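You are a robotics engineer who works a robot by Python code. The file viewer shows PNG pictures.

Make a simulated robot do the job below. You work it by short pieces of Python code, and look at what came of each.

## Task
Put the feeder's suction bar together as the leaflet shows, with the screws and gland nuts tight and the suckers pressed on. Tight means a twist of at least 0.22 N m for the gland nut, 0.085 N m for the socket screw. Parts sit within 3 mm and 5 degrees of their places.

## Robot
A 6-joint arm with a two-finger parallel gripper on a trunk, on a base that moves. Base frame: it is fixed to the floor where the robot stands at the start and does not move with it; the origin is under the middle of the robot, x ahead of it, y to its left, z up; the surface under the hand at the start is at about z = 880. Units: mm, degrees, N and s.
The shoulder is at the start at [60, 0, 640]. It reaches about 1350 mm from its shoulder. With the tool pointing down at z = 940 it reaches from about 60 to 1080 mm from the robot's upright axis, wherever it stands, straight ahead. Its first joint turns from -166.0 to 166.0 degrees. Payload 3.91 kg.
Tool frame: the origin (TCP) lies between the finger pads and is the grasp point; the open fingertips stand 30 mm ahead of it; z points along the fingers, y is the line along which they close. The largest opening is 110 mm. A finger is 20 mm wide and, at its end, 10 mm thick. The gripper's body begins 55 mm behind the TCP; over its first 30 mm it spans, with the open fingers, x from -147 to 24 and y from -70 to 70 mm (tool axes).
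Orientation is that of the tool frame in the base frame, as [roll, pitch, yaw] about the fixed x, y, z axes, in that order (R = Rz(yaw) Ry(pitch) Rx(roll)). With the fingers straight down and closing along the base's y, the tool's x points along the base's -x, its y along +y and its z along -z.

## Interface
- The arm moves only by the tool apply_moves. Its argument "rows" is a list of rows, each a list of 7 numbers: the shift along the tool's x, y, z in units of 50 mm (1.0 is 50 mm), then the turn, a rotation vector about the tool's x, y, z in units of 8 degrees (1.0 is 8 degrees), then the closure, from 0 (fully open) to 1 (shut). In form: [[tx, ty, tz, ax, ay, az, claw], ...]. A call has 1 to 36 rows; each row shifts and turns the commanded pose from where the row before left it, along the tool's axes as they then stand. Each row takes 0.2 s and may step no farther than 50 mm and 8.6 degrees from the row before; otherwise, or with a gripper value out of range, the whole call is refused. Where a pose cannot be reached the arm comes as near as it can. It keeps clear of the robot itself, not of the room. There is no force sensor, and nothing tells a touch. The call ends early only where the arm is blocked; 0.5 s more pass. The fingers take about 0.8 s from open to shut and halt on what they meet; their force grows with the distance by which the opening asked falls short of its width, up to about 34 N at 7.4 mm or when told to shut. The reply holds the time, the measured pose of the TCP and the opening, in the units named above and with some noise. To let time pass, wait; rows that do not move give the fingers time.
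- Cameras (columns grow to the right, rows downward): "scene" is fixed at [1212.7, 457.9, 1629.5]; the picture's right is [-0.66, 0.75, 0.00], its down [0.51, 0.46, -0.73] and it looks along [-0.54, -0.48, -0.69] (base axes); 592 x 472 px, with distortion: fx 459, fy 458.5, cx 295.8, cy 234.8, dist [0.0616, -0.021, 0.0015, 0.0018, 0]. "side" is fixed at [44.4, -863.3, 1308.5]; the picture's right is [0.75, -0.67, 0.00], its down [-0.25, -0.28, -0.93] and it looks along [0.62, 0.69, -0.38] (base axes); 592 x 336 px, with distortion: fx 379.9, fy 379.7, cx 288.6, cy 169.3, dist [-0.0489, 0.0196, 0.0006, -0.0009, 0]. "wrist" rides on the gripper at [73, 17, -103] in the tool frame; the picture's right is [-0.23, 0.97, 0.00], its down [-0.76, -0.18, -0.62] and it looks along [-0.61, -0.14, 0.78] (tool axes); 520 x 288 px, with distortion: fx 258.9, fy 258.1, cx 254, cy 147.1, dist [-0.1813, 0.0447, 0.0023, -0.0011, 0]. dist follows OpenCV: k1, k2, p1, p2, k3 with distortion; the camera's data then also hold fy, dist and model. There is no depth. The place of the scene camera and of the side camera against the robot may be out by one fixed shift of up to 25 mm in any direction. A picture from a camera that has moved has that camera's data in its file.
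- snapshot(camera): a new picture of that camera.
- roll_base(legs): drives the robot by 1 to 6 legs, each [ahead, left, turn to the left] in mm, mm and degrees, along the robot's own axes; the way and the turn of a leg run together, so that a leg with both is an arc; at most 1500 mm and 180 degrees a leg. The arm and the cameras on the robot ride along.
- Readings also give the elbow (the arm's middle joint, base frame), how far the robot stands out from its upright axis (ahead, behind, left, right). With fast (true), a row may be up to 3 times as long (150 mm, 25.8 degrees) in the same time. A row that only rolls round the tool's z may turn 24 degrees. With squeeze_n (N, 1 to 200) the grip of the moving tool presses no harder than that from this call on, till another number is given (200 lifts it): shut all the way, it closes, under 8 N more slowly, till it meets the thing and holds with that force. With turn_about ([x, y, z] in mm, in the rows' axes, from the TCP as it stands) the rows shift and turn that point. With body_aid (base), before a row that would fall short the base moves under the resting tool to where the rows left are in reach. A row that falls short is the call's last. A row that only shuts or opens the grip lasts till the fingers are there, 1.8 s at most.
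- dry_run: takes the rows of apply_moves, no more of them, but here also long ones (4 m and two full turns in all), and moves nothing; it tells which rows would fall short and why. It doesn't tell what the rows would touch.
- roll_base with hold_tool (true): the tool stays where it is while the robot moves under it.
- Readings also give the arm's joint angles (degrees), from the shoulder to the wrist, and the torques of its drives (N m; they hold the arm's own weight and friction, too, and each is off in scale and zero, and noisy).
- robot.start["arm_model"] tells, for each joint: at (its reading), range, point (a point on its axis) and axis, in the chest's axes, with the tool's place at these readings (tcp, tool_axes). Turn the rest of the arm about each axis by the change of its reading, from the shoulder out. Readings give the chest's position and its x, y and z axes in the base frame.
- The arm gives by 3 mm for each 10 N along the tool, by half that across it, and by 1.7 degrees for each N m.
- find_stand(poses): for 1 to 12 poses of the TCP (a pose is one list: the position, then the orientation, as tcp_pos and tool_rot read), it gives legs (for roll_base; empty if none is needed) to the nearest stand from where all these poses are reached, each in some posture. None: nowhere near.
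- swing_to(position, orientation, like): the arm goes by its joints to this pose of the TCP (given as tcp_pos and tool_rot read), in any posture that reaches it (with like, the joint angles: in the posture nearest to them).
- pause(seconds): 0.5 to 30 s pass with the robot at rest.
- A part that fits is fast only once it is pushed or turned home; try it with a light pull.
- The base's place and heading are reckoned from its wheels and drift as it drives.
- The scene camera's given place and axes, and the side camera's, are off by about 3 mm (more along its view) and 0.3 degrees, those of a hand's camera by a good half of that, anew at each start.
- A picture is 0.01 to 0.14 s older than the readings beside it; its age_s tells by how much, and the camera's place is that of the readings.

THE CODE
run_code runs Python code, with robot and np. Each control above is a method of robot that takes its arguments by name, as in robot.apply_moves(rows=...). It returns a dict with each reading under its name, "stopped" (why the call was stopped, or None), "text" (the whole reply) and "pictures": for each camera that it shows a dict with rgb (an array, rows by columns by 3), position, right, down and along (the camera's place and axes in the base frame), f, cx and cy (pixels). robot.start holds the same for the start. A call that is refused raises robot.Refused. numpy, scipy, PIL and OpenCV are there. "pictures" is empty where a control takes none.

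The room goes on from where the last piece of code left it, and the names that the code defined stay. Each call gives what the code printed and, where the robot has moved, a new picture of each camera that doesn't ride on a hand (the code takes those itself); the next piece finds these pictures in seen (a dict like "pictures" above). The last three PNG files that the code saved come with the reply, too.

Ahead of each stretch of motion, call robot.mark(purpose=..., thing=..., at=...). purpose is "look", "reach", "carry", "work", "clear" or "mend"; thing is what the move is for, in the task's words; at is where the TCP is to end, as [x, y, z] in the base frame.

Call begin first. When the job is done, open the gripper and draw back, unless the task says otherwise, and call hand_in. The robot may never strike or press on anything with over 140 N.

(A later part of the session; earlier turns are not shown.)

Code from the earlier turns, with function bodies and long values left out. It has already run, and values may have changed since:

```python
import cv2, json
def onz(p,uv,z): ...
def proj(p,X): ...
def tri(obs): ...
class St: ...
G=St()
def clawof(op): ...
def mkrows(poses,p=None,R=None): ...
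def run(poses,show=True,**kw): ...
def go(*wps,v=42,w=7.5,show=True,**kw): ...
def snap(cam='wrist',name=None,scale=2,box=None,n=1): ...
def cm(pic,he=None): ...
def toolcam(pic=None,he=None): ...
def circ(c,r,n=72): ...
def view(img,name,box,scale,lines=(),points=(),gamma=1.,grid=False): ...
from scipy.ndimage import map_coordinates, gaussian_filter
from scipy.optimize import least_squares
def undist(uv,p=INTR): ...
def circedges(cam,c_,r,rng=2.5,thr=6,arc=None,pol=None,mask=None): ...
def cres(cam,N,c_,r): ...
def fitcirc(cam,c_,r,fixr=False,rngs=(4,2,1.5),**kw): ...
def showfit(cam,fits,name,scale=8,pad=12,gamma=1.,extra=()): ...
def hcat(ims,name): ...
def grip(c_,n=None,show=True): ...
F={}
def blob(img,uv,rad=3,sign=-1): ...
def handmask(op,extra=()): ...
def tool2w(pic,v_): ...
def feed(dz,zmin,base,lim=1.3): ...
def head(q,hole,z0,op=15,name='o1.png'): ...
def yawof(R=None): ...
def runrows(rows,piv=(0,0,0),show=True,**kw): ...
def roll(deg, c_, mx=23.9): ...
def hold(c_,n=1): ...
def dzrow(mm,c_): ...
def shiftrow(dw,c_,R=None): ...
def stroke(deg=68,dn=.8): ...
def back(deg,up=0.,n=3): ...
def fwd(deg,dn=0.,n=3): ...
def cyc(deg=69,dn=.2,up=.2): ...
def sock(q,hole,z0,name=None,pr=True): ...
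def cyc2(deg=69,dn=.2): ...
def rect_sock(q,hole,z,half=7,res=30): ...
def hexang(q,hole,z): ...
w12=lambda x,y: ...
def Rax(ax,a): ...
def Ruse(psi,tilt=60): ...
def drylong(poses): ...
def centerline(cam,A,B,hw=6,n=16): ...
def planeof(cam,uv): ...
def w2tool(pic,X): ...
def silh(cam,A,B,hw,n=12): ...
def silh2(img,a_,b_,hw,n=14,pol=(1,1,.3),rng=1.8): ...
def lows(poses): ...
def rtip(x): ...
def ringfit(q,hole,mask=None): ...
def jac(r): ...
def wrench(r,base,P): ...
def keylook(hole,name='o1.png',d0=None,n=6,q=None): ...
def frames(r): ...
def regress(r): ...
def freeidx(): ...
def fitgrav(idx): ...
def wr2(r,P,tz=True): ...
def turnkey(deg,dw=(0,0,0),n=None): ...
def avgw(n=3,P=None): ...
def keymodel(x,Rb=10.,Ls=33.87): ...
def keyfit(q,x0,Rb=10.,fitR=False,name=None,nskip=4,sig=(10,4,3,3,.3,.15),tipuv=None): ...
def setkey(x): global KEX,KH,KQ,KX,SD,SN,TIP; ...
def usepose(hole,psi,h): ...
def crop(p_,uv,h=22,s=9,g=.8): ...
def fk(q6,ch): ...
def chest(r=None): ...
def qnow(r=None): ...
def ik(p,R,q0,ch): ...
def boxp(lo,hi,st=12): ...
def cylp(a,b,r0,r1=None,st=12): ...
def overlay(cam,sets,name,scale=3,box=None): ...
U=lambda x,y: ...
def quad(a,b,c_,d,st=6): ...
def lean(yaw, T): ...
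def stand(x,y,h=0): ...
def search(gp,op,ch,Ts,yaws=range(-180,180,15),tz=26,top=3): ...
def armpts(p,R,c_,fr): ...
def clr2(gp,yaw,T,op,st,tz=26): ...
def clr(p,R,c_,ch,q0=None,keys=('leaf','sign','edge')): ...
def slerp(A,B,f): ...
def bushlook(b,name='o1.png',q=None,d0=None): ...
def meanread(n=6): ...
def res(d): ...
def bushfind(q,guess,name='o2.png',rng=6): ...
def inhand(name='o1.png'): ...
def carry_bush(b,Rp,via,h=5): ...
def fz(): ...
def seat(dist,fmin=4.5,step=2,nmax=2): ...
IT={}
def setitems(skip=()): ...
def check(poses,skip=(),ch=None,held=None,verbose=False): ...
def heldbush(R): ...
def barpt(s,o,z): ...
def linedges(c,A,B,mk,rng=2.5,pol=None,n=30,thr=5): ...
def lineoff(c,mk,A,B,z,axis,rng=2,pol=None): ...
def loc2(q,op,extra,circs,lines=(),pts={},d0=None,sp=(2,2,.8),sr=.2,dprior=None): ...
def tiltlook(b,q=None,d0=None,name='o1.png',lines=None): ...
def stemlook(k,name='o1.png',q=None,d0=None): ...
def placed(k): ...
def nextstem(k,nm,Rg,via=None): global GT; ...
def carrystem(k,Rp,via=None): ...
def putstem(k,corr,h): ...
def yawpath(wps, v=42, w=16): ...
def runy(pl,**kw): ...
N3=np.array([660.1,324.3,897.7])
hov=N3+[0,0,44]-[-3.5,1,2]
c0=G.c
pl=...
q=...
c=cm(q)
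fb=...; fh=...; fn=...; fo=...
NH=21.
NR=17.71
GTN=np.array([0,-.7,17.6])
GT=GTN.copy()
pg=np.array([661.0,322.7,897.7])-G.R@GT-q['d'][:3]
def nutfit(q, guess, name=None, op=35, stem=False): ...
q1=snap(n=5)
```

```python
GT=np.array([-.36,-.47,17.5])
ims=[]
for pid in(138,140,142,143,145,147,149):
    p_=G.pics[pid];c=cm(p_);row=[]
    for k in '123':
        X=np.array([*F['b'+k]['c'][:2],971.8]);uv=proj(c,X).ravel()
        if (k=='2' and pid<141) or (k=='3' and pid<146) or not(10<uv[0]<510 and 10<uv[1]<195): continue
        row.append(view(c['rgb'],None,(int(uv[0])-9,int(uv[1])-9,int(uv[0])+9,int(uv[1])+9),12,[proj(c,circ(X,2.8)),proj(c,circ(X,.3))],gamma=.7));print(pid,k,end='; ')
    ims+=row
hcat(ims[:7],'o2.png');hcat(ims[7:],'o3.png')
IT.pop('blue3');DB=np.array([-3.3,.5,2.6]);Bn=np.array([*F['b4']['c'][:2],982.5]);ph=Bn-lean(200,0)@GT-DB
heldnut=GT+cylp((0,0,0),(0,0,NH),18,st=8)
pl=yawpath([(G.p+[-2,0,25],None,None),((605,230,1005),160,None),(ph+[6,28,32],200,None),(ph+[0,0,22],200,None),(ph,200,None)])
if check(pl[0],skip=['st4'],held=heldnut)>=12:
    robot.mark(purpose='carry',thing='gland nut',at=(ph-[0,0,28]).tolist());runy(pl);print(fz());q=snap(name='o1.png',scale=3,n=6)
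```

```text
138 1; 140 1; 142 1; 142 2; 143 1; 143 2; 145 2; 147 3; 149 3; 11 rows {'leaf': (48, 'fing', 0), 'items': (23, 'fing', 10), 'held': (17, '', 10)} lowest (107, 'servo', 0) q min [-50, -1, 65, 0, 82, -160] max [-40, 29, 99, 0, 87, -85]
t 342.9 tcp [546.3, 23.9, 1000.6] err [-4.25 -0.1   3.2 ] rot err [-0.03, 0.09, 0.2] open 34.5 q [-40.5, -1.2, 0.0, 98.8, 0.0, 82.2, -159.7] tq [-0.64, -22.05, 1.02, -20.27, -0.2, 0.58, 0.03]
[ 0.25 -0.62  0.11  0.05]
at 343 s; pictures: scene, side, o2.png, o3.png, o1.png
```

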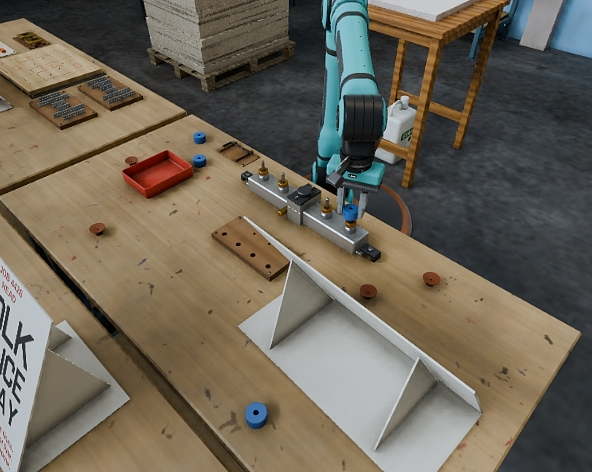

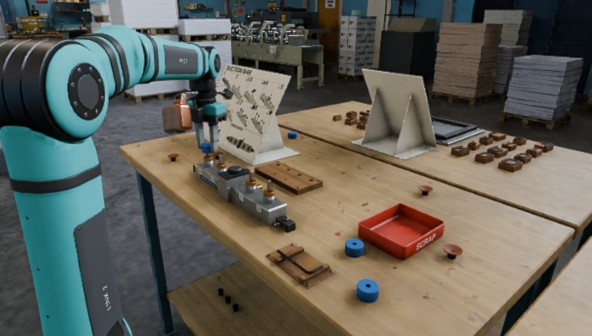

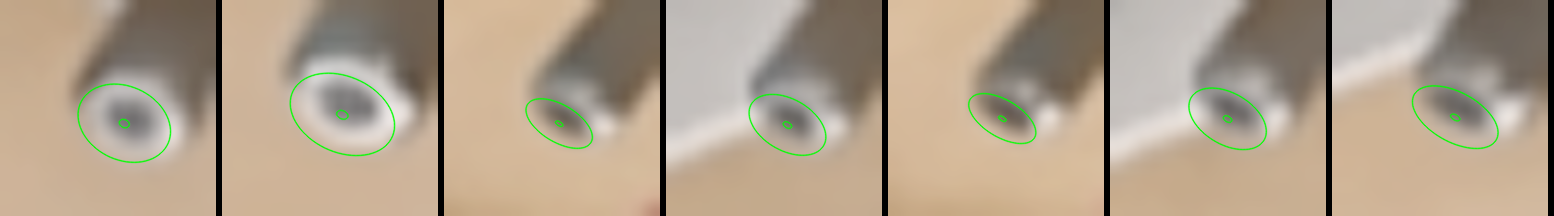

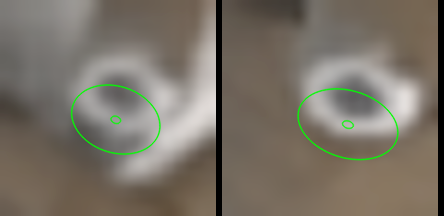

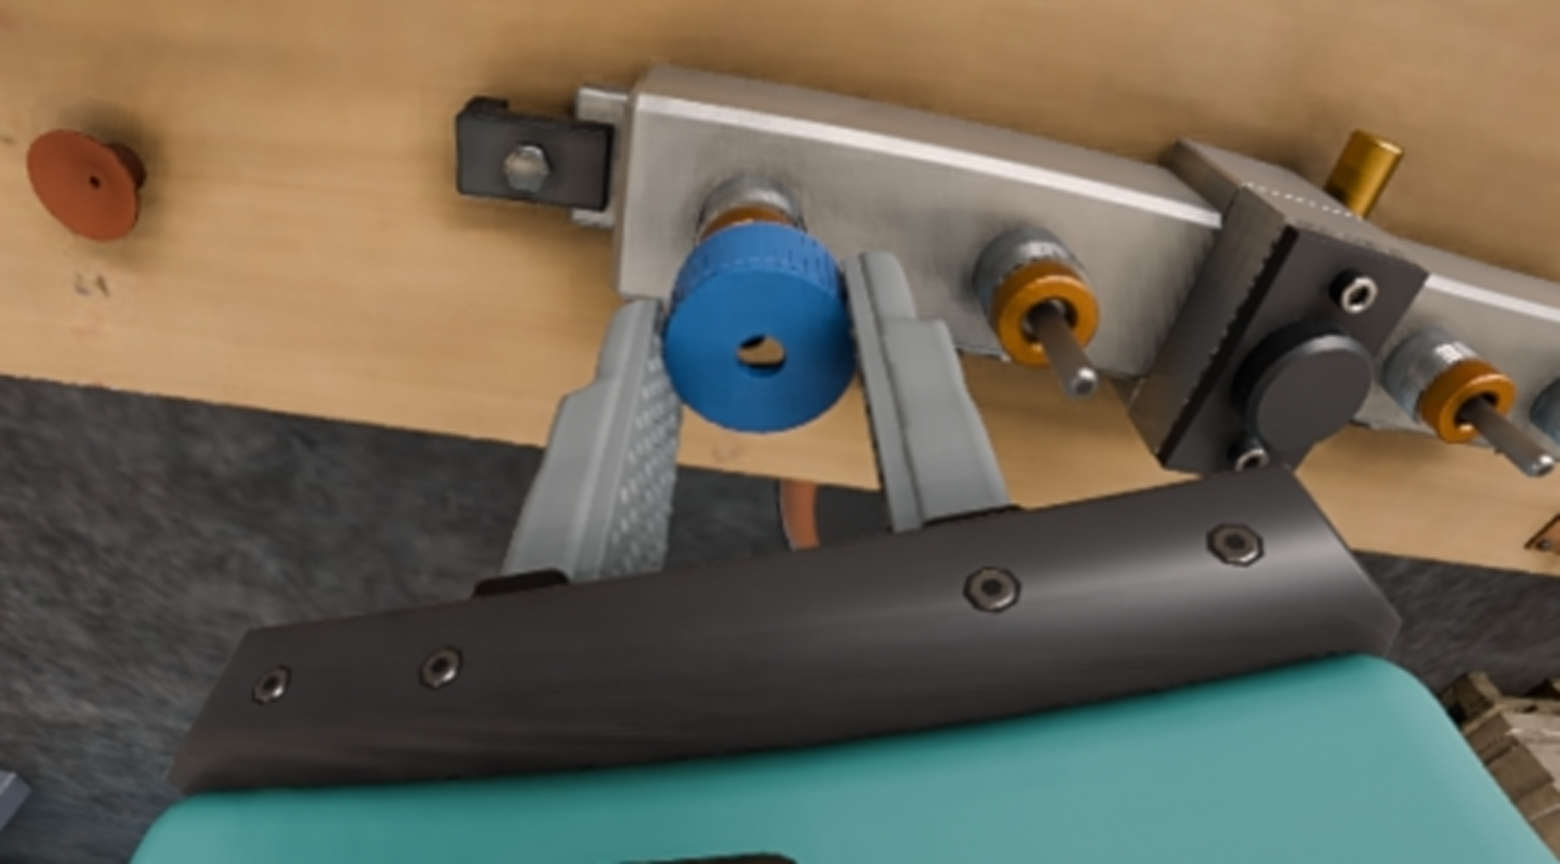

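```python
def nutmask(q,t): return [np.array(t)+cylp((0,0,0),(0,0,NH),18.5,st=8)]
for k in '1234': F['w'+k]=dict(c=np.array([*F['b'+k]['c'][:2],942.0]),r=12.0,pol=(-1,-.7,0),arc=(0,50))
LM=['w1','w2','w3','w4','b1f','b2f','b3f','b4f','r1','r2','db','dt']
def nutlook(k,name='o1.png',q=None,d0=None,stem=False,op=35,guess=None,verbose=True):
    q=q or snap(n=5);t,th=nutfit(q,GT if guess is None else guess,None,op,stem);d0=G.lastd if d0 is None else d0
    ob=loc2(q,op,nutmask(q,t),LM,[],{'rh1':2.2,'rh2':2.2},d0,dprior=[*DB,-.15,.05,.3],sp=(2,2,1));c=cm(q)
    X=tool2w(q,t);q['e']=X-[*F['b'+k]['c'][:2],0];q['t']=t;print('nut top - boss axis',q['e'])
    if name:
        uv=proj(c,X).ravel();box=(uv[0]-42,uv[1]-70,uv[0]+42,uv[1]+32)
        hcat([view(q['rgb'],None,box,7,[proj(c,circ(X,NR)),proj(c,circ(X,4.43)),proj(c,circ([*F['b'+k]['c'][:2],970.8],3.85))],[o_[3] for o_ in ob],gamma=.7),view(q['rgb'],None,box,7,gamma=.7)],name)
    return q
q=nutlook('4',q=q,d0=[*DB,-.15,.05,.3])
c=cm(q)
for k,v in(('3',(1082,381)),('2',(1541,462))):
    uv=blob(q['rgb'],U(*v),1.6,-1);print(k,onz(c,uv,970.8)-F['b'+k]['c'])
p_=G.pics[149];cc=cm(p_);print(tri([(cc,blob(p_['rgb'],proj(cc,[*F['b3']['c'][:2],970]).ravel(),1.8,-1)),(c,blob(q['rgb'],U(1082,381),1.6,-1))]))
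```

```text
nut top in tool [ 0.71 -0.17 16.57] hole [ 0.29 -0.13] n 40 23 rms 0.18
loc2 152 d [-2.52 -2.15  0.52  0.07 -0.11  0.05] tcp [548.03  21.85 997.92] cost 257 ['w2', 'w3', 'b2f', 'b3f', 'b4f', 'r2', 'db', 'dt']
nut top - boss axis [  1.92  -2.55 981.35]
3 [ 0.35  1.67 36.61]
2 [ 0.29  1.55 36.54]
(array([543.12, -47.11, 970.25]), [0.32, 0.32])
at 343 s; pictures: o1.png
```

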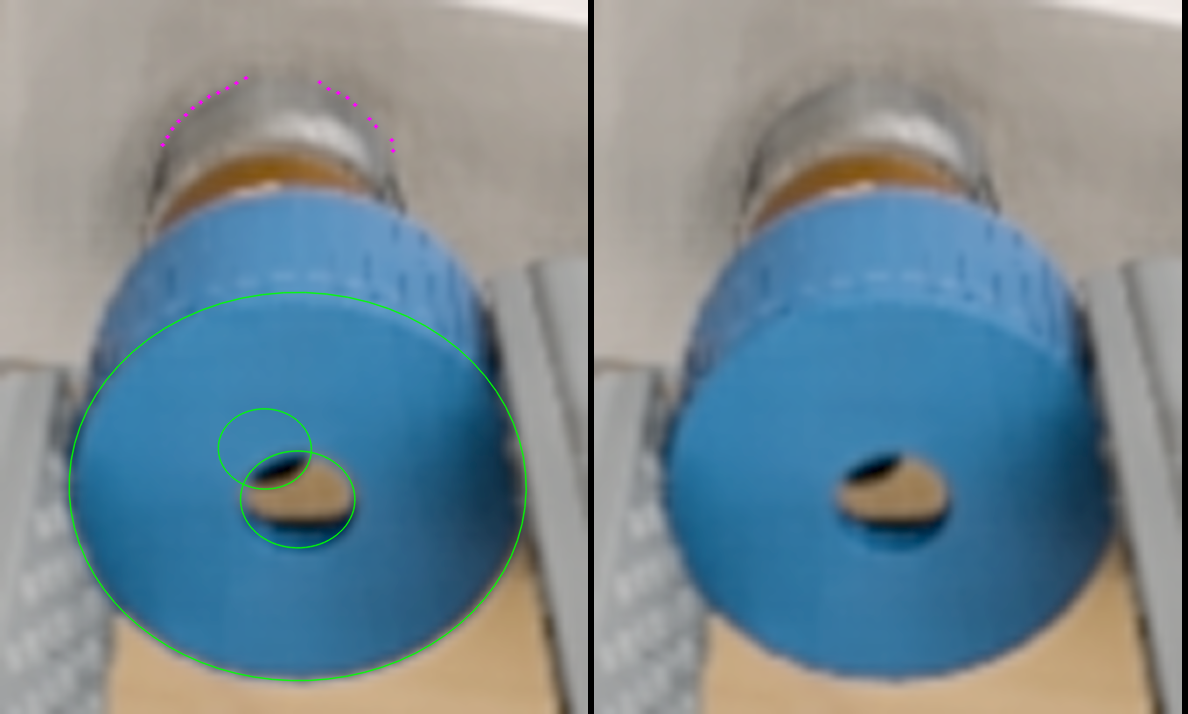

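```python
def nutfit(q,guess,name=None,op=35,stem=False):
    tc=dict(cm(dict(q,d=np.zeros(6))));p0,R0=q['cmd'][:2];g=p0+R0@np.array(guess,float);mk0=handmask(op+2.5,[np.array(guess)+cylp((0,0,0),(0,0,-30),4.8,st=5)] if stem else ())
    for it in range(3):
        rng=(3,1.5,1.2)[it]
        e1=circedges(tc,g,NR,rng,pol=(1,0,-1),arc=(180,88),mask=mk0);e2=circedges(tc,g,NR,min(rng,2),pol=None,arc=(0,55),thr=3,mask=mk0);e3=circedges(tc,g,4.43,rng,pol=(0,0,1),arc=(0,85))
        E=np.vstack([e1,e2]);N=undist(E);N3_=undist(e3) if len(e3) else None
        o=least_squares(lambda x:np.r_[cres(tc,N,x,NR),[] if N3_ is None else cres(tc,N3_,x,4.43),(x[2]-g[2])/20],g,loss='cauchy',f_scale=.3);g=o.x
    t=R0.T@(g-p0);print('nut top in tool',t,'n',len(e1),len(e2),len(e3),'rms %.2f'%(np.median(np.abs(o.fun))*1.48))
    if name: showfit(tc,[dict(c=g,r=NR,e=E),dict(c=g,r=4.43,e=e3)],name,8,14,.7)
    return t,t
nutfit(q,GT)
go((G.p+[-.7,2.6,-3],None,None));print(fz());q=nutlook('4')
```

```text
nut top in tool [-1.07 -0.6  18.84] n 46 34 16 rms 0.18
t 343.4 tcp [545.5, 26.3, 997.0] err [-4.35 -0.3   2.6 ] rot err [-0.03, 0.09, 0.2] open 34.5 q [-40.7, -1.1, 0.0, 98.9, 0.0, 82.0, -159.4] tq [-0.6, -22.6, 0.85, -20.27, -0.23, 0.5, 0.02]
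[-0.02 -0.69 -0.07  0.04]
nut top in tool [-1.08 -0.61 18.85] n 46 34 16 rms 0.18
loc2 153 d [-2.16 -2.49  1.1   0.08 -0.1  -0.04] tcp [547.68  24.11 995.5 ] cost 245 ['w2', 'w3', 'b2f', 'b3f', 'b4f', 'r2', 'db', 'dt']
nut top - boss axis [ -0.25  -0.47 976.65]
at 343 s; pictures: scene, side, o1.png
```

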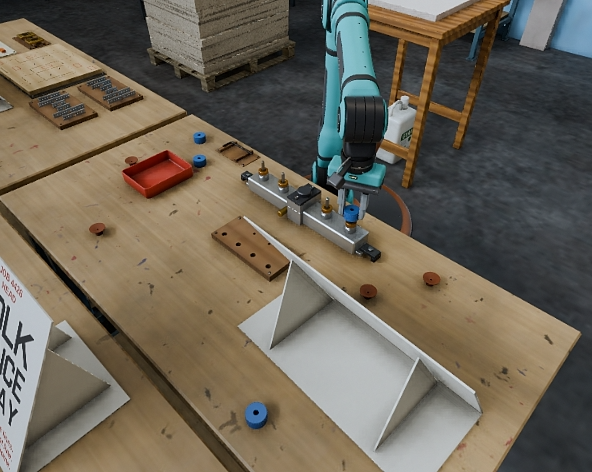

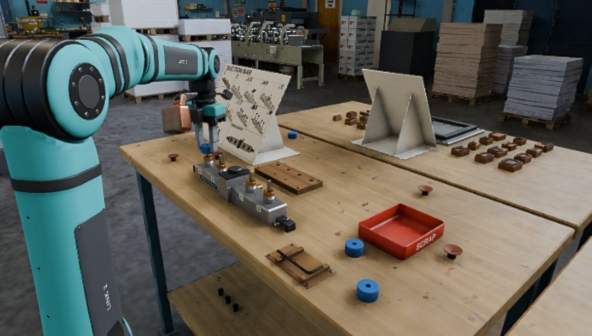

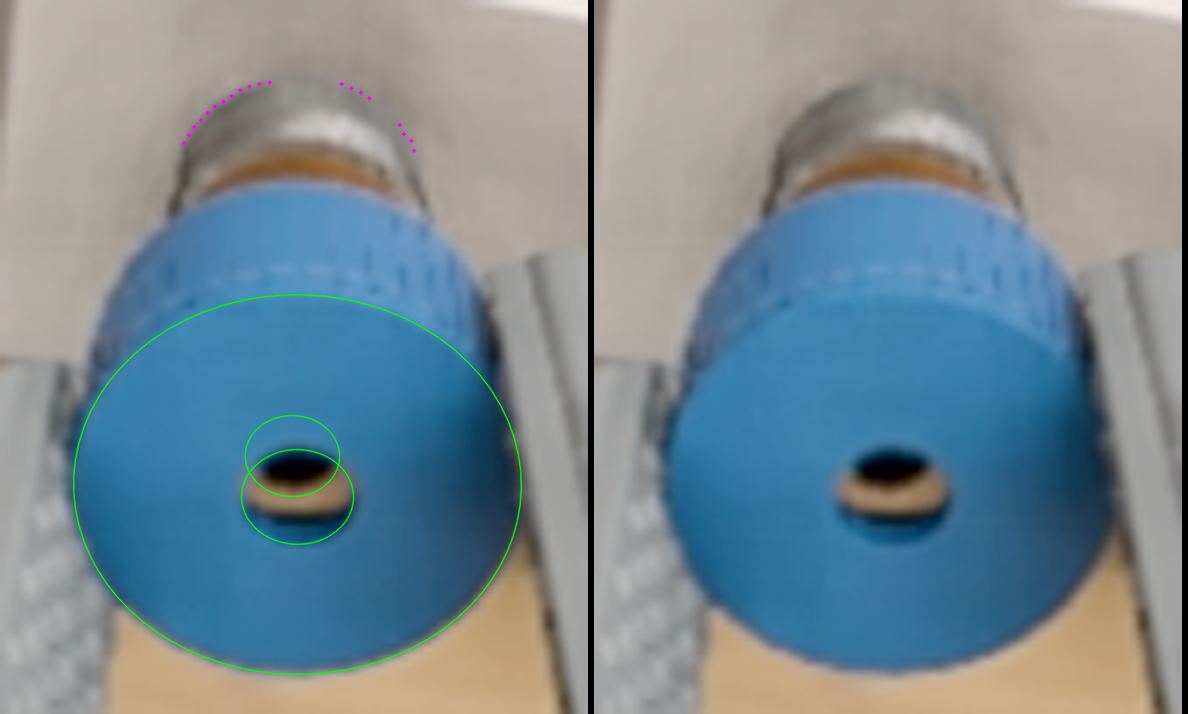

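```python
go((G.p+[-.2,.2,-7.5],None,None));w_=fz();print(w_)
if w_[2]<2:
    go((G.p+[0,0,-10.5],None,None));w_=fz();print(w_)
q=nutlook('4',stem=True)
```

```text
t 344.0 tcp [544.4, 26.3, 991.5] err [-5.25 -0.5   4.6 ] rot err [-0.03, 0.09, 0.2] open 34.5 q [-40.8, -1.1, 0.0, 99.7, 0.0, 81.3, -159.3] tq [0.1, -21.56, 1.2, -20.13, -0.27, 0.53, -0.05]
[-0.25 -0.47  0.62 -0.03]
t 344.7 tcp [544.5, 25.8, 980.3] err [-5.15 -1.    3.9 ] rot err [-0.03, 0.09, 0.2] open 34.5 q [-40.8, -1.1, 0.0, 100.7, 0.0, 80.1, -159.3] tq [-0.06, -23.17, 0.79, -20.47, -0.28, 0.58, -0.06]
[ 0.09 -0.2  -0.71 -0.04]
nut top in tool [-0.86 -0.59 18.52] n 30 34 16 rms 0.17
loc2 154 d [-3.91 -3.59 -0.37 -0.24 -0.06  0.01] tcp [545.74  23.21 976.03] cost 160 ['w2', 'w3', 'b3f', 'r2', 'db', 'dt']
nut top - boss axis [ -2.    -1.43 957.51]
at 345 s; pictures: scene, side, o1.png
```

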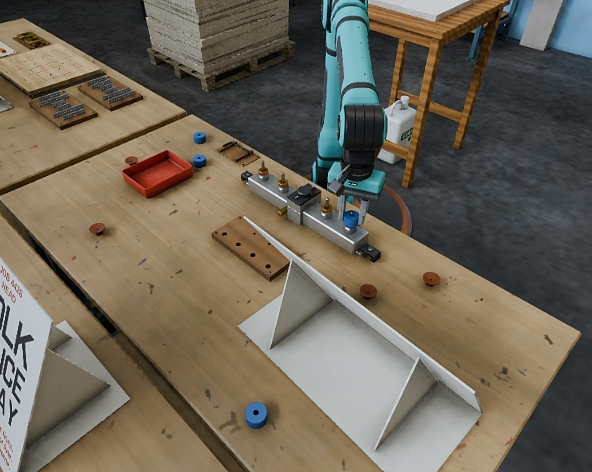

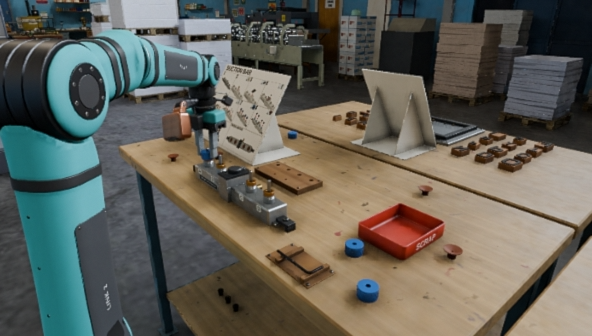

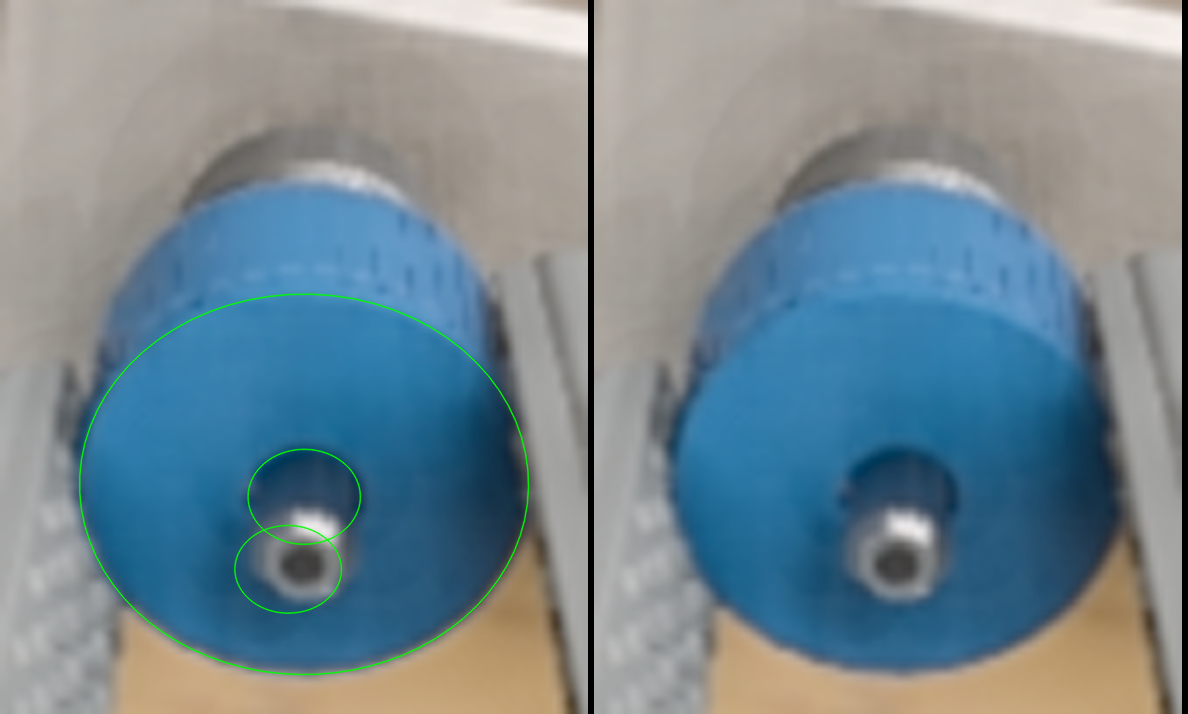

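```python
go((G.p+[.5,.3,-4.5],None,None));w_=fz();print(w_)
for i in range(4):
    if w_[2]>2: break
    go((G.p+[0,0,-2],None,None));w_=fz();print(w_)
q=nutlook('4',stem=True);print(G.p)
```

```text
t 345.2 tcp [544.9, 25.8, 976.3] err [-5.25 -1.3   4.4 ] rot err [-0.03, 0.09, 0.2] open 34.5 q [-40.8, -0.9, 0.0, 100.9, 0.0, 79.8, -159.3] tq [-0.08, -23.02, 0.99, -20.28, -0.22, 0.48, 0.0]
[-0.11 -0.65 -0.21  0.02]
t 345.8 tcp [545.1, 28.3, 972.9] err [-5.05  1.2   3.  ] rot err [-0.03, 0.09, 0.2] open 34.5 q [-40.9, -0.8, 0.0, 101.1, 0.0, 79.5, -159.2] tq [-1.08, -21.64, 0.96, -20.64, -0.13, 0.52, 0.0]
[ 0.18 -1.19  0.09  0.02]
t 346.4 tcp [544.9, 27.4, 972.6] err [-5.25  0.3   4.7 ] rot err [-0.13, 0.06, 0.2] open 34.5 q [-41.0, -0.8, 0.0, 101.2, -0.2, 79.5, -159.2] tq [-1.73, -19.35, 0.66, -18.29, 0.06, 0.14, 0.0]
[-0.44 -2.83  4.54  0.02]
nut top in tool [-0.01 -0.38 17.27] n 27 32 16 rms 0.39
loc2 155 d [-3.5  -2.66  0.77 -0.47  0.02 -0.13] tcp [546.64  24.44 968.67] cost 176 ['w2', 'w3', 'b3f', 'r2', 'db', 'dt']
nut top - boss axis [ -0.25  -0.17 951.4 ]
[550.15  27.1  967.9 ]
at 346 s; pictures: scene, side, o1.png
```

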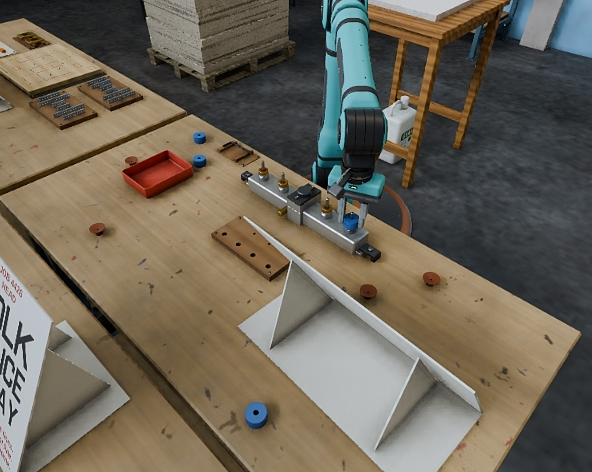

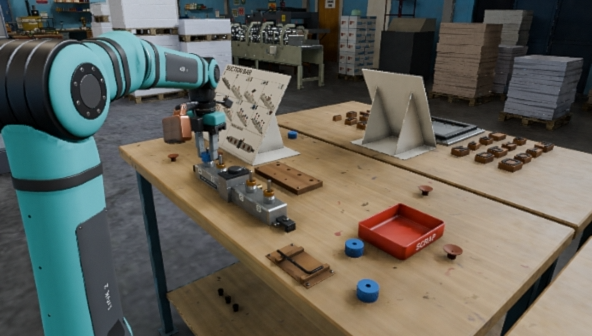

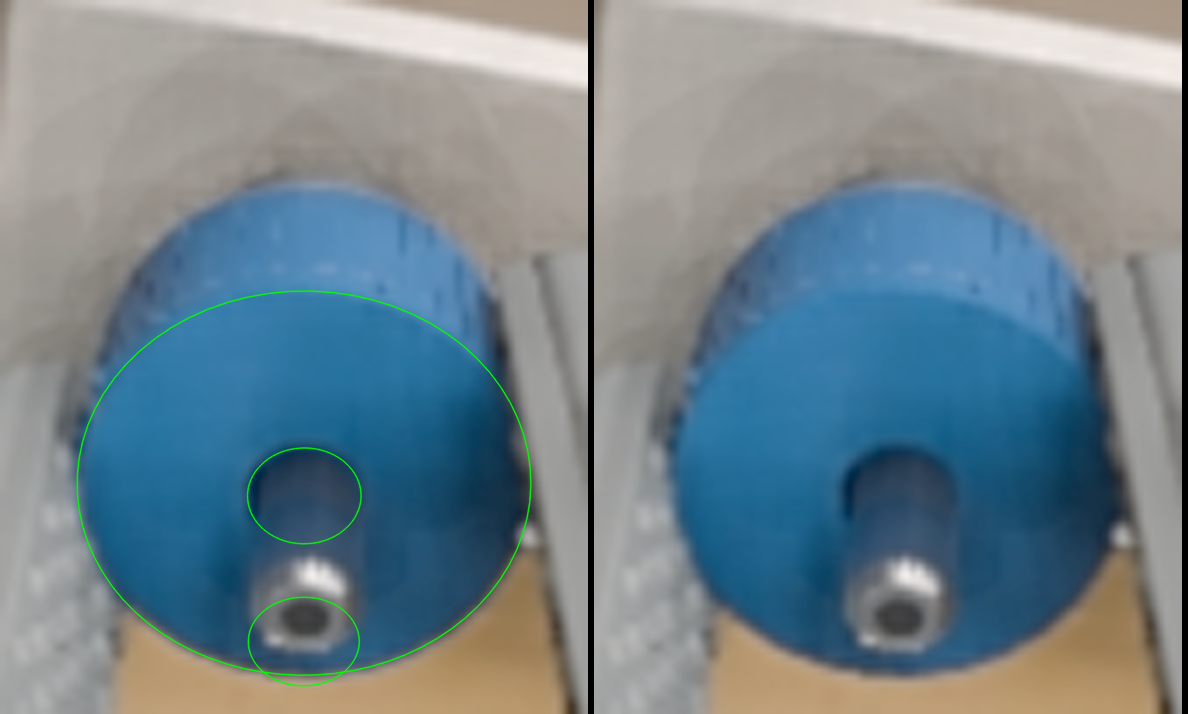

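```python
def j6(): return G.r['joint angles'][6]
def spin(deg,dz,c_,dw=(0,0,0),mx=23.9):
    n=int(np.ceil(abs(deg)/mx));rows=[[0,0,dz/n/50,0,0,deg/n/8,c_] for i in range(n)]
    if np.any(dw): rows[0][:3]=list(np.array(rows[0][:3])+G.R.T@np.array(dw,float)/50)
    return rows
def dorows(rows,**kw):
    G.yaw-=sum(r_[5] for r_ in rows)*8;return runrows(rows,fast=True,**kw)
def protr(q,t=None):
    t=q['t'] if t is None else t;tc=toolcam(q);best=None
    im=cv2.GaussianBlur(q['rgb'].astype(np.float32),(0,0),.8)
    # stem's top: bright ring with a darker core, along the axis
    for h in np.arange(8,32,.25):
      for dy in(-.6,0,.6):
        X=np.array(t)+[0,dy,-h];f=lambda r_:map_coordinates(im[...,0],proj(tc,circ(X,r_,16)).T[::-1],order=1).mean()
        s=f(2.4)-f(.7)
        if best is None or s>best[0]: best=(s,h,X)
    uv=blob(q['rgb'],proj(tc,best[2]).ravel(),2.2,-1);hs=np.arange(5,35,.05);P=proj(tc,np.array(t)-np.outer(hs,[0,0,1]));i=np.argmin(np.abs(P[:,1]-uv[1]))
    print('stem stands out %.1f (score %.0f, side %.1f px)'%(hs[i],best[0],uv[0]-P[i,0]));return hs[i]
protr(q,GT)
robot.mark(purpose='work',thing='gland nut',at=(G.p-[0,0,8]).tolist())
dorows(spin(165-j6(),1.0,1,dw=(0,-.4,0)));print(fz());q=nutlook('4',stem=True);protr(q,GT)
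```

```text
stem stands out 15.4 (score 50, side 0.6 px)
t 349.8 tcp [546.4, 25.9, 969.1] err [-3.75 -0.8   2.2 ] rot err [0.08, -0.06, 0.3] open 34.1 q [-40.8, -0.9, 0.0, 101.6, 0.0, 79.0, 164.7] tq [-2.05, -22.01, 1.12, -18.83, 0.53, 1.46, -0.07]
[ 5.55 -0.83  1.34 -0.04]
nut top in tool [-1.5  -0.32 18.12] n 28 36 17 rms 0.18
loc2 156 d [-1.67  0.38  2.58 -0.08  0.03  0.28] tcp [548.48  27.08 969.48] cost 2 ['rh1', 'rh2']
nut top - boss axis [  0.62   1.18 951.36]
stem stands out 20.5 (score 55, side -0.0 px)
at 350 s; pictures: scene, side, o1.png
```

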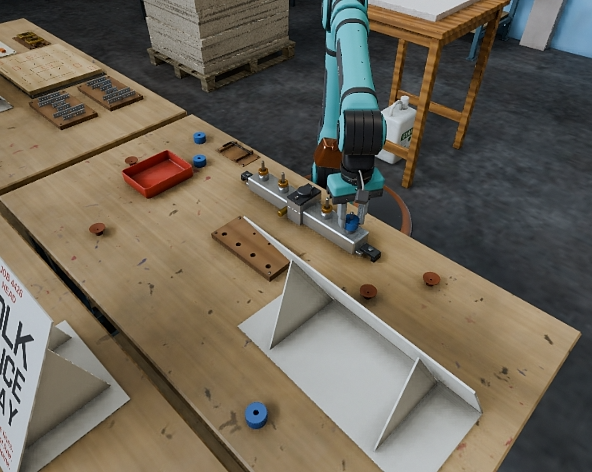

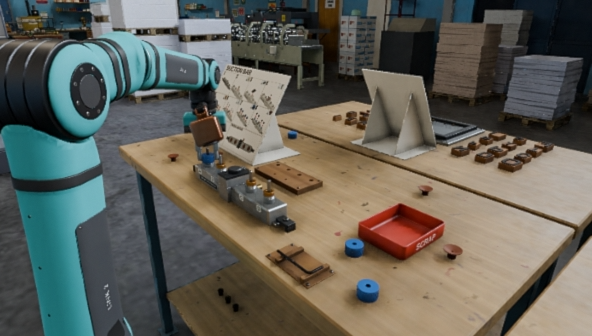

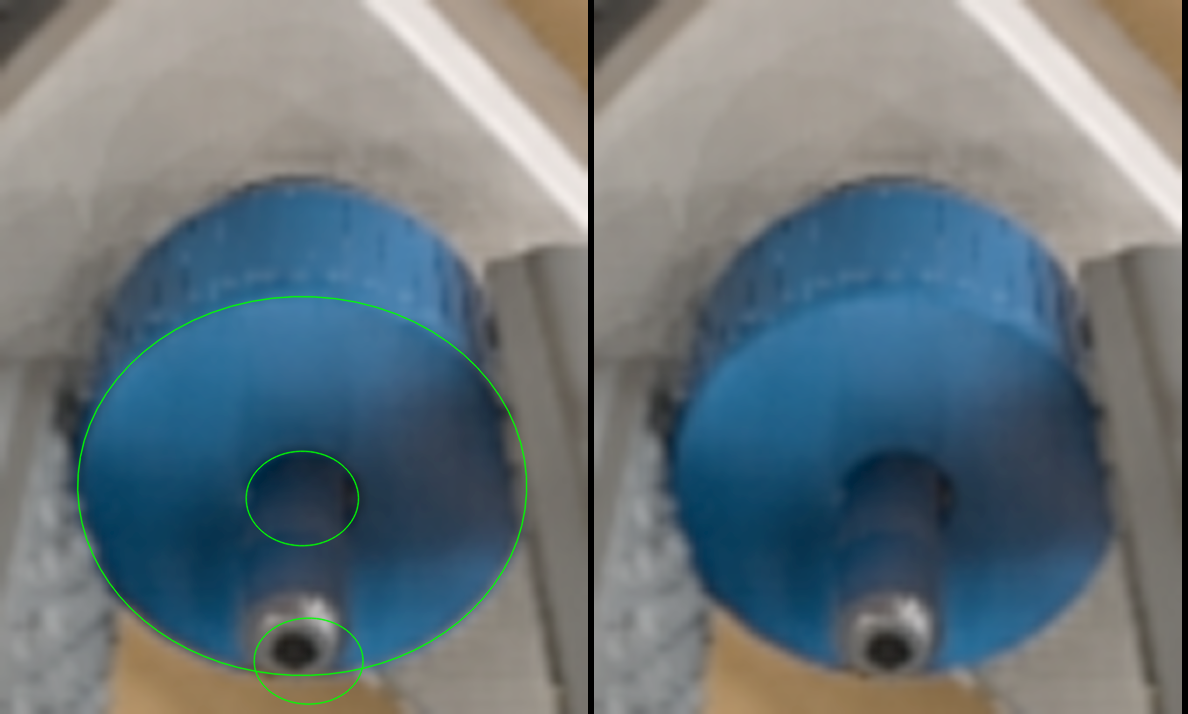

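```python
CO=clawof(44)
dorows(hold(CO)+spin(-165-j6(),1.0,CO,dw=(.6,0,0)));print(fz())
q=nutlook('4',stem=True,op=44);protr(q)
```

```text
t 353.7 tcp [546.4, 27.5, 967.9] err [-4.35  0.8   2.  ] rot err [0.36, 0.4, 0.7] open 43.9 q [-40.6, -0.7, 0.0, 101.6, 0.5, 79.1, -165.6] tq [-0.62, -22.64, 0.7, -20.65, -0.35, 0.65, -0.03]
[ 0.07 -0.07 -0.53 -0.02]
nut top in tool [-2.5  -0.09 17.37] n 40 36 16 rms 0.34
loc2 157 d [-3.15 -3.2  -1.68  0.02  0.44  0.77] tcp [547.6   23.5  964.22] cost 233 ['w2', 'w3', 'b3f', 'r2', 'db', 'dt']
nut top - boss axis [ -1.56  -2.34 946.87]
stem stands out 20.3 (score 62, side -0.8 px)
at 354 s; pictures: scene, side, o1.png
```

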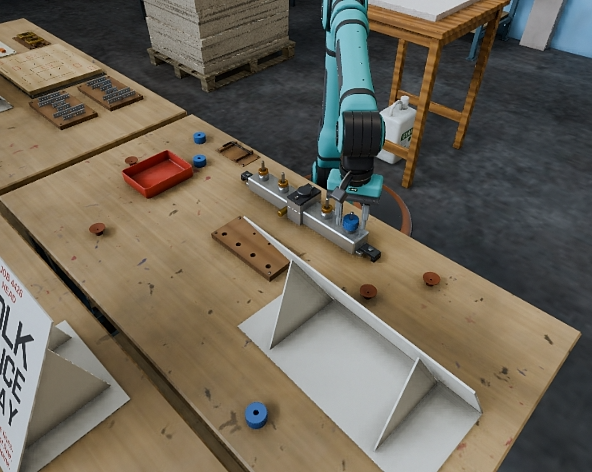

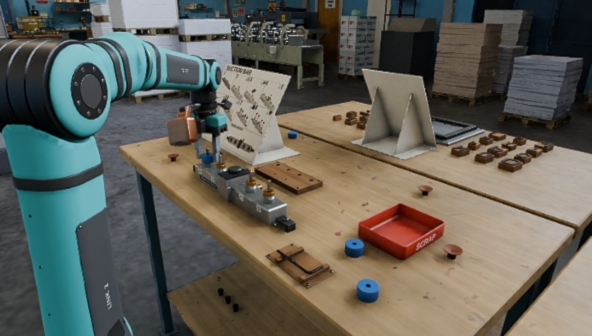

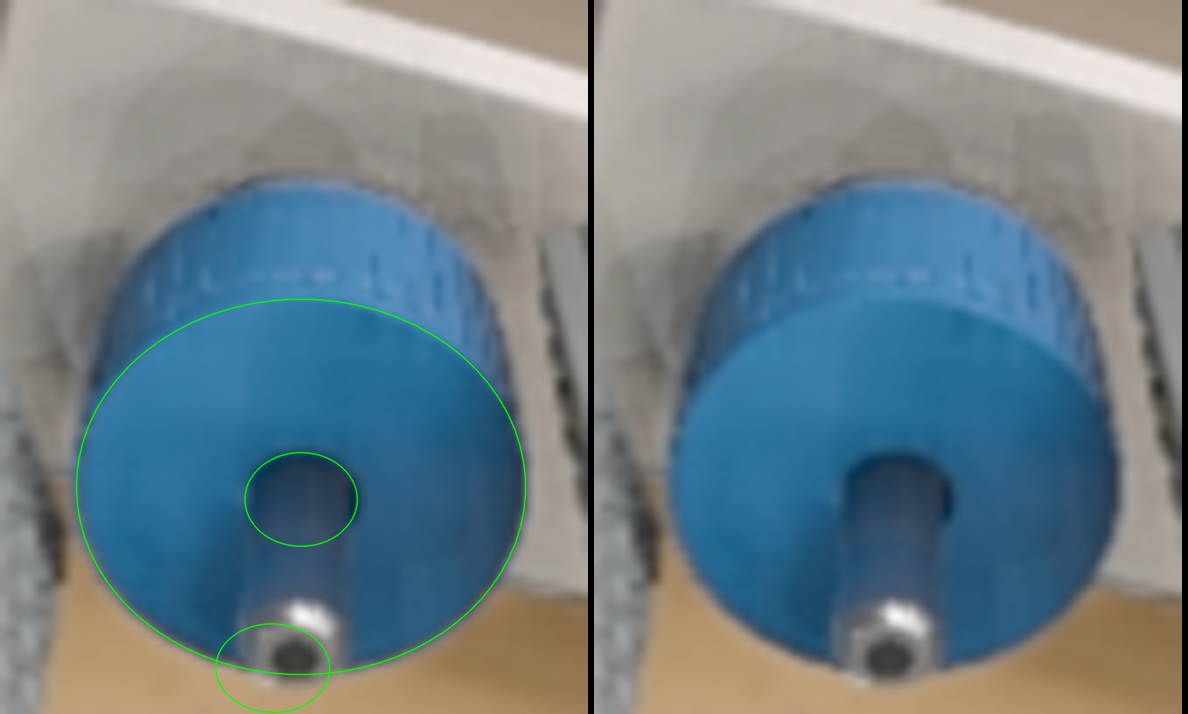

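```python
def centre(t,k=.75): return [[k*t[0]/50,k*(t[1]+.5)/50,0,0,0,0,CO]]
rows=centre(q['t'])+hold(1)+spin(330,2.0,1)
dorows(rows,squeeze_n=20);print(fz());q=snap(n=5);t,_=nutfit(q,GT,'o1.png',35,True);protr(q,t)
```

```text
t 358.1 tcp [544.4, 25.1, 967.0] err [-4.79 -0.51  3.1 ] rot err [-0.28, -0.05, 0.0] open 33.9 q [-40.9, -0.9, 0.0, 101.9, -0.3, 79.0, 165.5] tq [-4.69, -22.07, 0.64, -19.91, 1.21, 0.27, -0.05]
[ 3.93 -6.58  0.94 -0.01]
nut top in tool [-0.06 -0.36 17.24] n 26 37 16 rms 0.17
  c [548.86  25.77 946.66] r 17.71 rms 0.00 n None
  c [548.86  25.77 946.66] r 4.43 rms 0.00 n None
stem stands out 21.2 (score 58, side -0.6 px)
at 358 s; pictures: scene, side, o1.png
```

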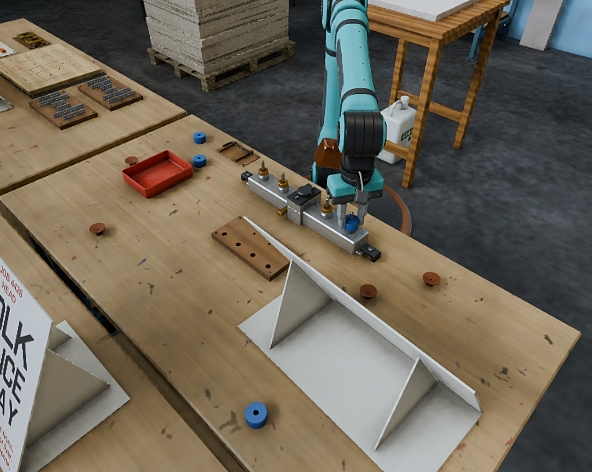

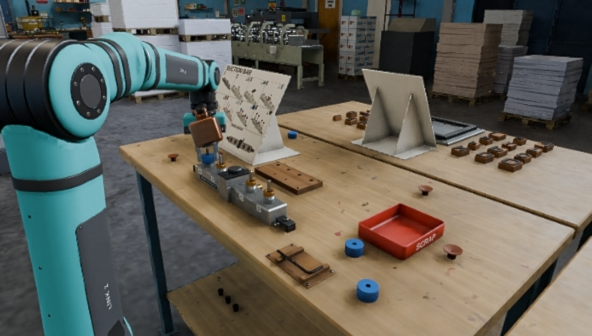

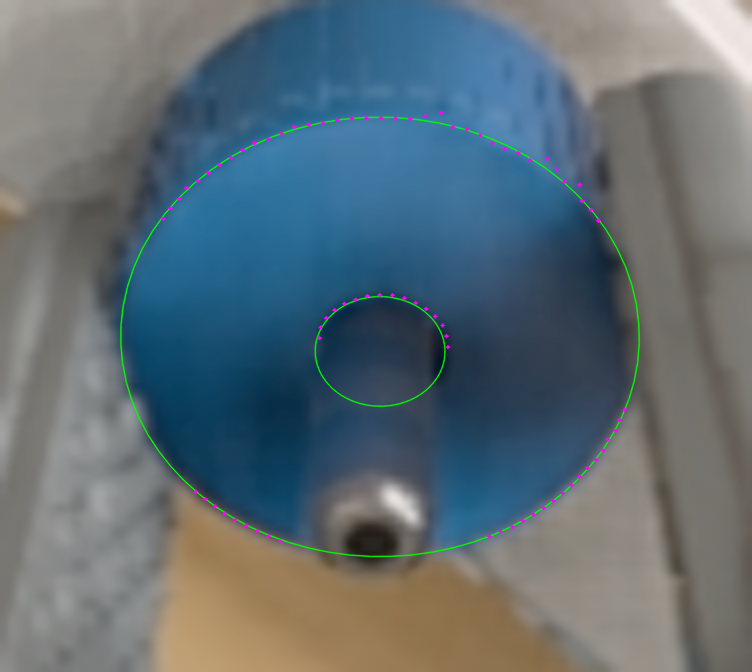

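```python
def cycle(feed=1.5,deg=None,sq=20,name='o1.png',dz0=0.):
    w_=fz();dw=np.clip(w_[:2]*.08,-.7,.7)
    dorows(hold(CO)+spin(-165-j6(),dz0,CO,dw=(*dw,0)),show=False)
    q=snap(n=4);t,_=nutfit(q,GT,None,44,True);h0=protr(q,t)
    sh=np.array([t[0]+.2,t[1]+.45]);sh=np.where(np.abs(sh)>.6,.7*sh,0)
    rows=([[sh[0]/50,sh[1]/50,0,0,0,0,CO]] if sh.any() else [])+hold(1)+spin(330 if deg is None else deg,feed,1)
    dorows(rows,squeeze_n=sq);w_=fz();print('F,Tz',w_);q=snap(n=4);t,_=nutfit(q,GT,name,35,True);h1=protr(q,t);return w_,h0,h1
cycle()
```

```text
nut top in tool [-0.01 -0.52 16.6 ] n 36 37 16 rms 0.34
stem stands out 21.8 (score 60, side -0.8 px)
t 366.0 tcp [544.9, 25.6, 965.3] err [-4.6   0.51  2.9 ] rot err [0.08, -0.06, 0.4] open 33.9 q [-40.8, -0.9, 0.0, 102.1, -0.1, 78.7, 164.5] tq [-1.2, -22.06, 0.85, -18.94, 0.31, 1.29, 0.05]
F,Tz [ 4.27 -0.44  1.27  0.07]
nut top in tool [-0.2  -0.37 16.74] n 26 35 17 rms 0.17
  c [549.08  25.13 945.66] r 17.71 rms 0.00 n None
  c [549.08  25.13 945.66] r 4.43 rms 0.00 n None
stem stands out 22.1 (score 53, side -0.4 px)
at 366 s; pictures: scene, side, o1.png
```

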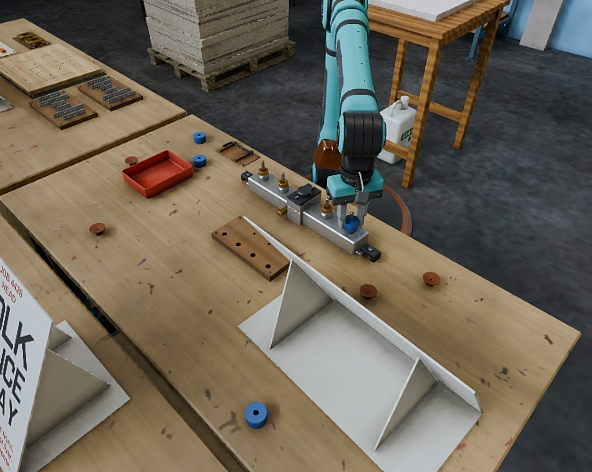

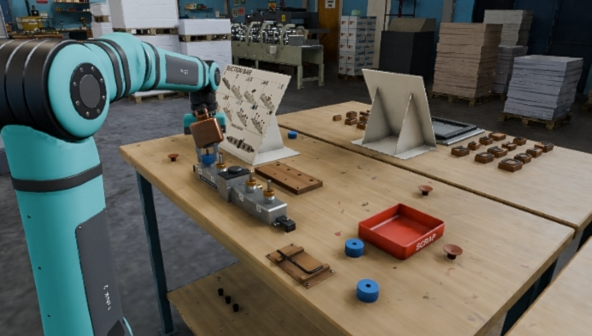

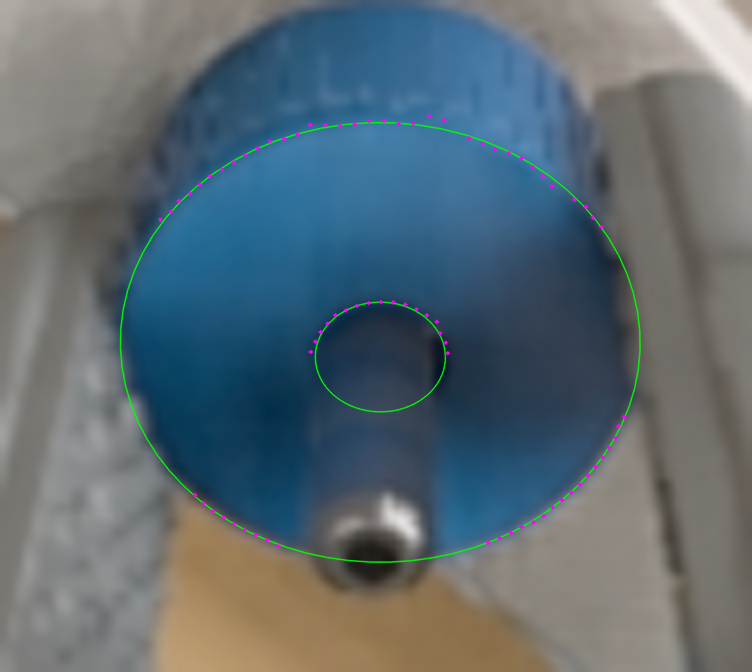

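```python
w_,h0,h1=cycle(1.3)
if w_[3]<.12: w_,h0,h1=cycle(1.3)
for i in range(2): r=robot.pause(seconds=.5) if w_[3]>.1 else G.r;print(wr2(r,G.p+G.R@GT))
```

```text
nut top in tool [-1.21 -1.34 16.87] n 34 35 16 rms 0.20
stem stands out 22.9 (score 75, side -0.6 px)
t 374.3 tcp [545.1, 23.4, 964.2] err [-3.84 -1.91  3.1 ] rot err [-0.19, -0.11, 0.9] open 34.3 q [-40.8, -0.9, 0.0, 102.2, -0.2, 78.6, 164.5] tq [-2.59, -21.61, 1.0, -19.81, 0.82, 0.46, 0.37]
F,Tz [ 2.99 -4.42  1.14  0.41]
nut top in tool [ 0.5  -0.44 16.4 ] n 25 37 16 rms 0.19
  c [548.86  25.97 944.7 ] r 17.71 rms 0.00 n None
  c [548.86  25.97 944.7 ] r 4.43 rms 0.00 n None
stem stands out 22.7 (score 56, side -0.3 px)
[ 2.09 -4.32  1.62  0.37]
[ 2.18 -3.69  0.59  0.32]
at 375 s; pictures: scene, side, o1.png
```

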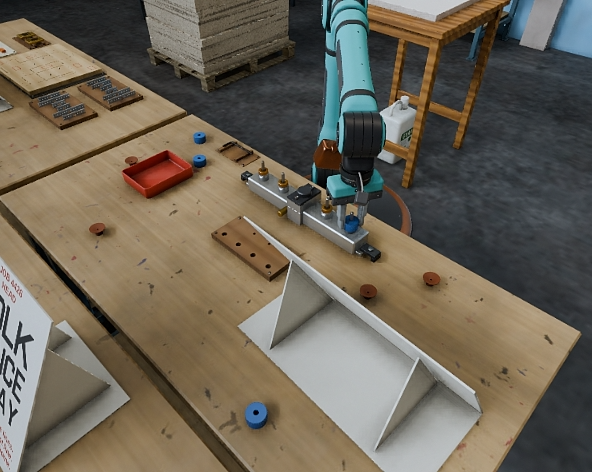

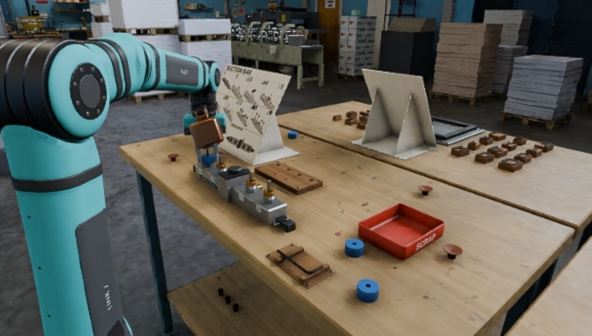

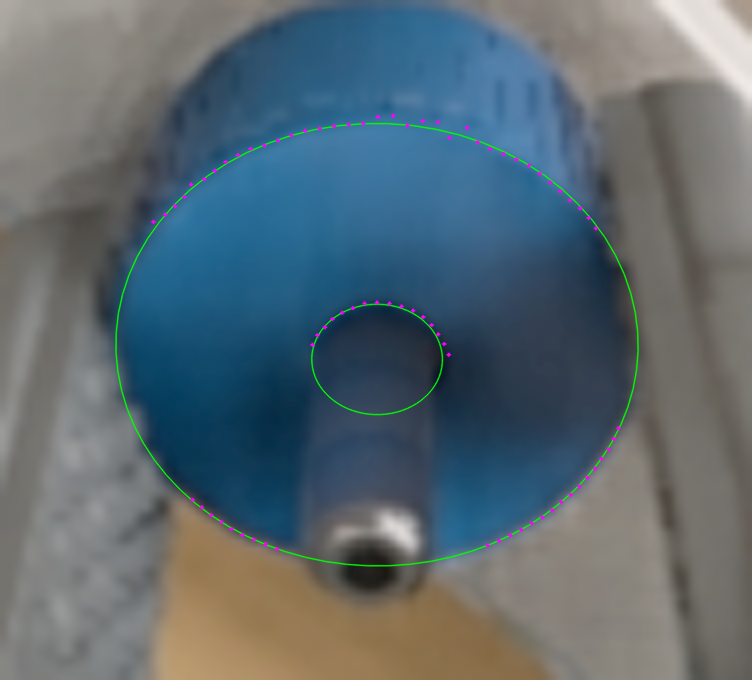

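```python
def nutplaced(k,z=947):
    IT['n'+k]=cylp((*F['b'+k]['c'][:2],z-21),(*F['b'+k]['c'][:2],z),18,st=6)
nutplaced('4');ch=chest();N4=np.array([994.0,160.5,897.7]);setitems(['blue4'])
for T in(46,48,50):
    up=lean(0,T).T@[0,0,1];GT4=np.array([0,-.5,26])+up*4.5
    for yaw in(80,84,88):
        R_=lean(yaw,T);p=N4-R_@GT4
        a=clr(p,R_,clawof(48),ch,None,('leaf','sign','edge'));b=clr(p-R_[:,2]*32,R_,clawof(48),ch,None,('leaf','edge'));print(T,yaw,GT4,a['D'],a['low'],'fing low %.1f'%(a['S']['fing'][:,2].min()-876.7),b['D'],np.round(a['q']).astype(int))
print(G.yaw,yawof())
```

```text
46 80 [-3.24 -0.5  22.87] {'leaf': (25, 'fore'), 'sign': (126, 'body'), 'edge': (45, 'upper')} (31, 'cam') fing low 4.7 {'leaf': (38, 'fore'), 'edge': (53, 'upper')} [-22  36  63  44  61 -73]
46 84 [-3.24 -0.5  22.87] {'leaf': (30, 'fore'), 'sign': (124, 'body'), 'edge': (36, 'upper')} (31, 'cam') fing low 4.7 {'leaf': (43, 'fore'), 'edge': (44, 'upper')} [-22  37  61  45  65 -76]
46 88 [-3.24 -0.5  22.87] {'leaf': (34, 'fore'), 'sign': (124, 'body'), 'edge': (26, 'upper')} (31, 'cam') fing low 4.7 {'leaf': (48, 'fore'), 'edge': (33, 'upper')} [-21  38  59  45  68 -79]
48 80 [-3.34 -0.5  22.99] {'leaf': (30, 'fore'), 'sign': (123, 'body'), 'edge': (46, 'upper')} (26, 'cam') fing low 4.7 {'leaf': (44, 'fore'), 'edge': (55, 'upper')} [-22  36  64  47  60 -75]
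48 84 [-3.34 -0.5  22.99] {'leaf': (35, 'fore'), 'sign': (121, 'body'), 'edge': (37, 'upper')} (26, 'cam') fing low 4.7 {'leaf': (49, 'fore'), 'edge': (45, 'upper')} [-21  37  62  47  64 -78]
48 88 [-3.34 -0.5  22.99] {'leaf': (39, 'fore'), 'sign': (120, 'body'), 'edge': (28, 'upper')} (26, 'cam') fing low 4.7 {'leaf': (54, 'fore'), 'edge': (35, 'upper')} [-21  38  60  48  68 -80]
50 80 [-3.45 -0.5  23.11] {'leaf': (35, 'fore'), 'sign': (120, 'body'), 'edge': (47, 'upper')} (20, 'cam') fing low 4.6 {'leaf': (45, 'body'), 'edge': (56, 'upper')} [-22  35  65  50  59 -77]
50 84 [-3.45 -0.5  23.11] {'leaf': (40, 'fore'), 'sign': (117, 'body'), 'edge': (38, 'upper')} (20, 'cam') fing low 4.6 {'leaf': (53, 'body'), 'edge': (47, 'upper')} [-21  37  63  50  63 -80]
50 88 [-3.45 -0.5  23.11] {'leaf': (44, 'fore'), 'sign': (116, 'body'), 'edge': (29, 'upper')} (20, 'cam') fing low 4.6 {'leaf': (59, 'fore'), 'edge': (36, 'upper')} [-21  38  61  50  67 -82]
-124.5 -124.50000000000007
at 375 s; pictures: none, as the robot has not moved
```

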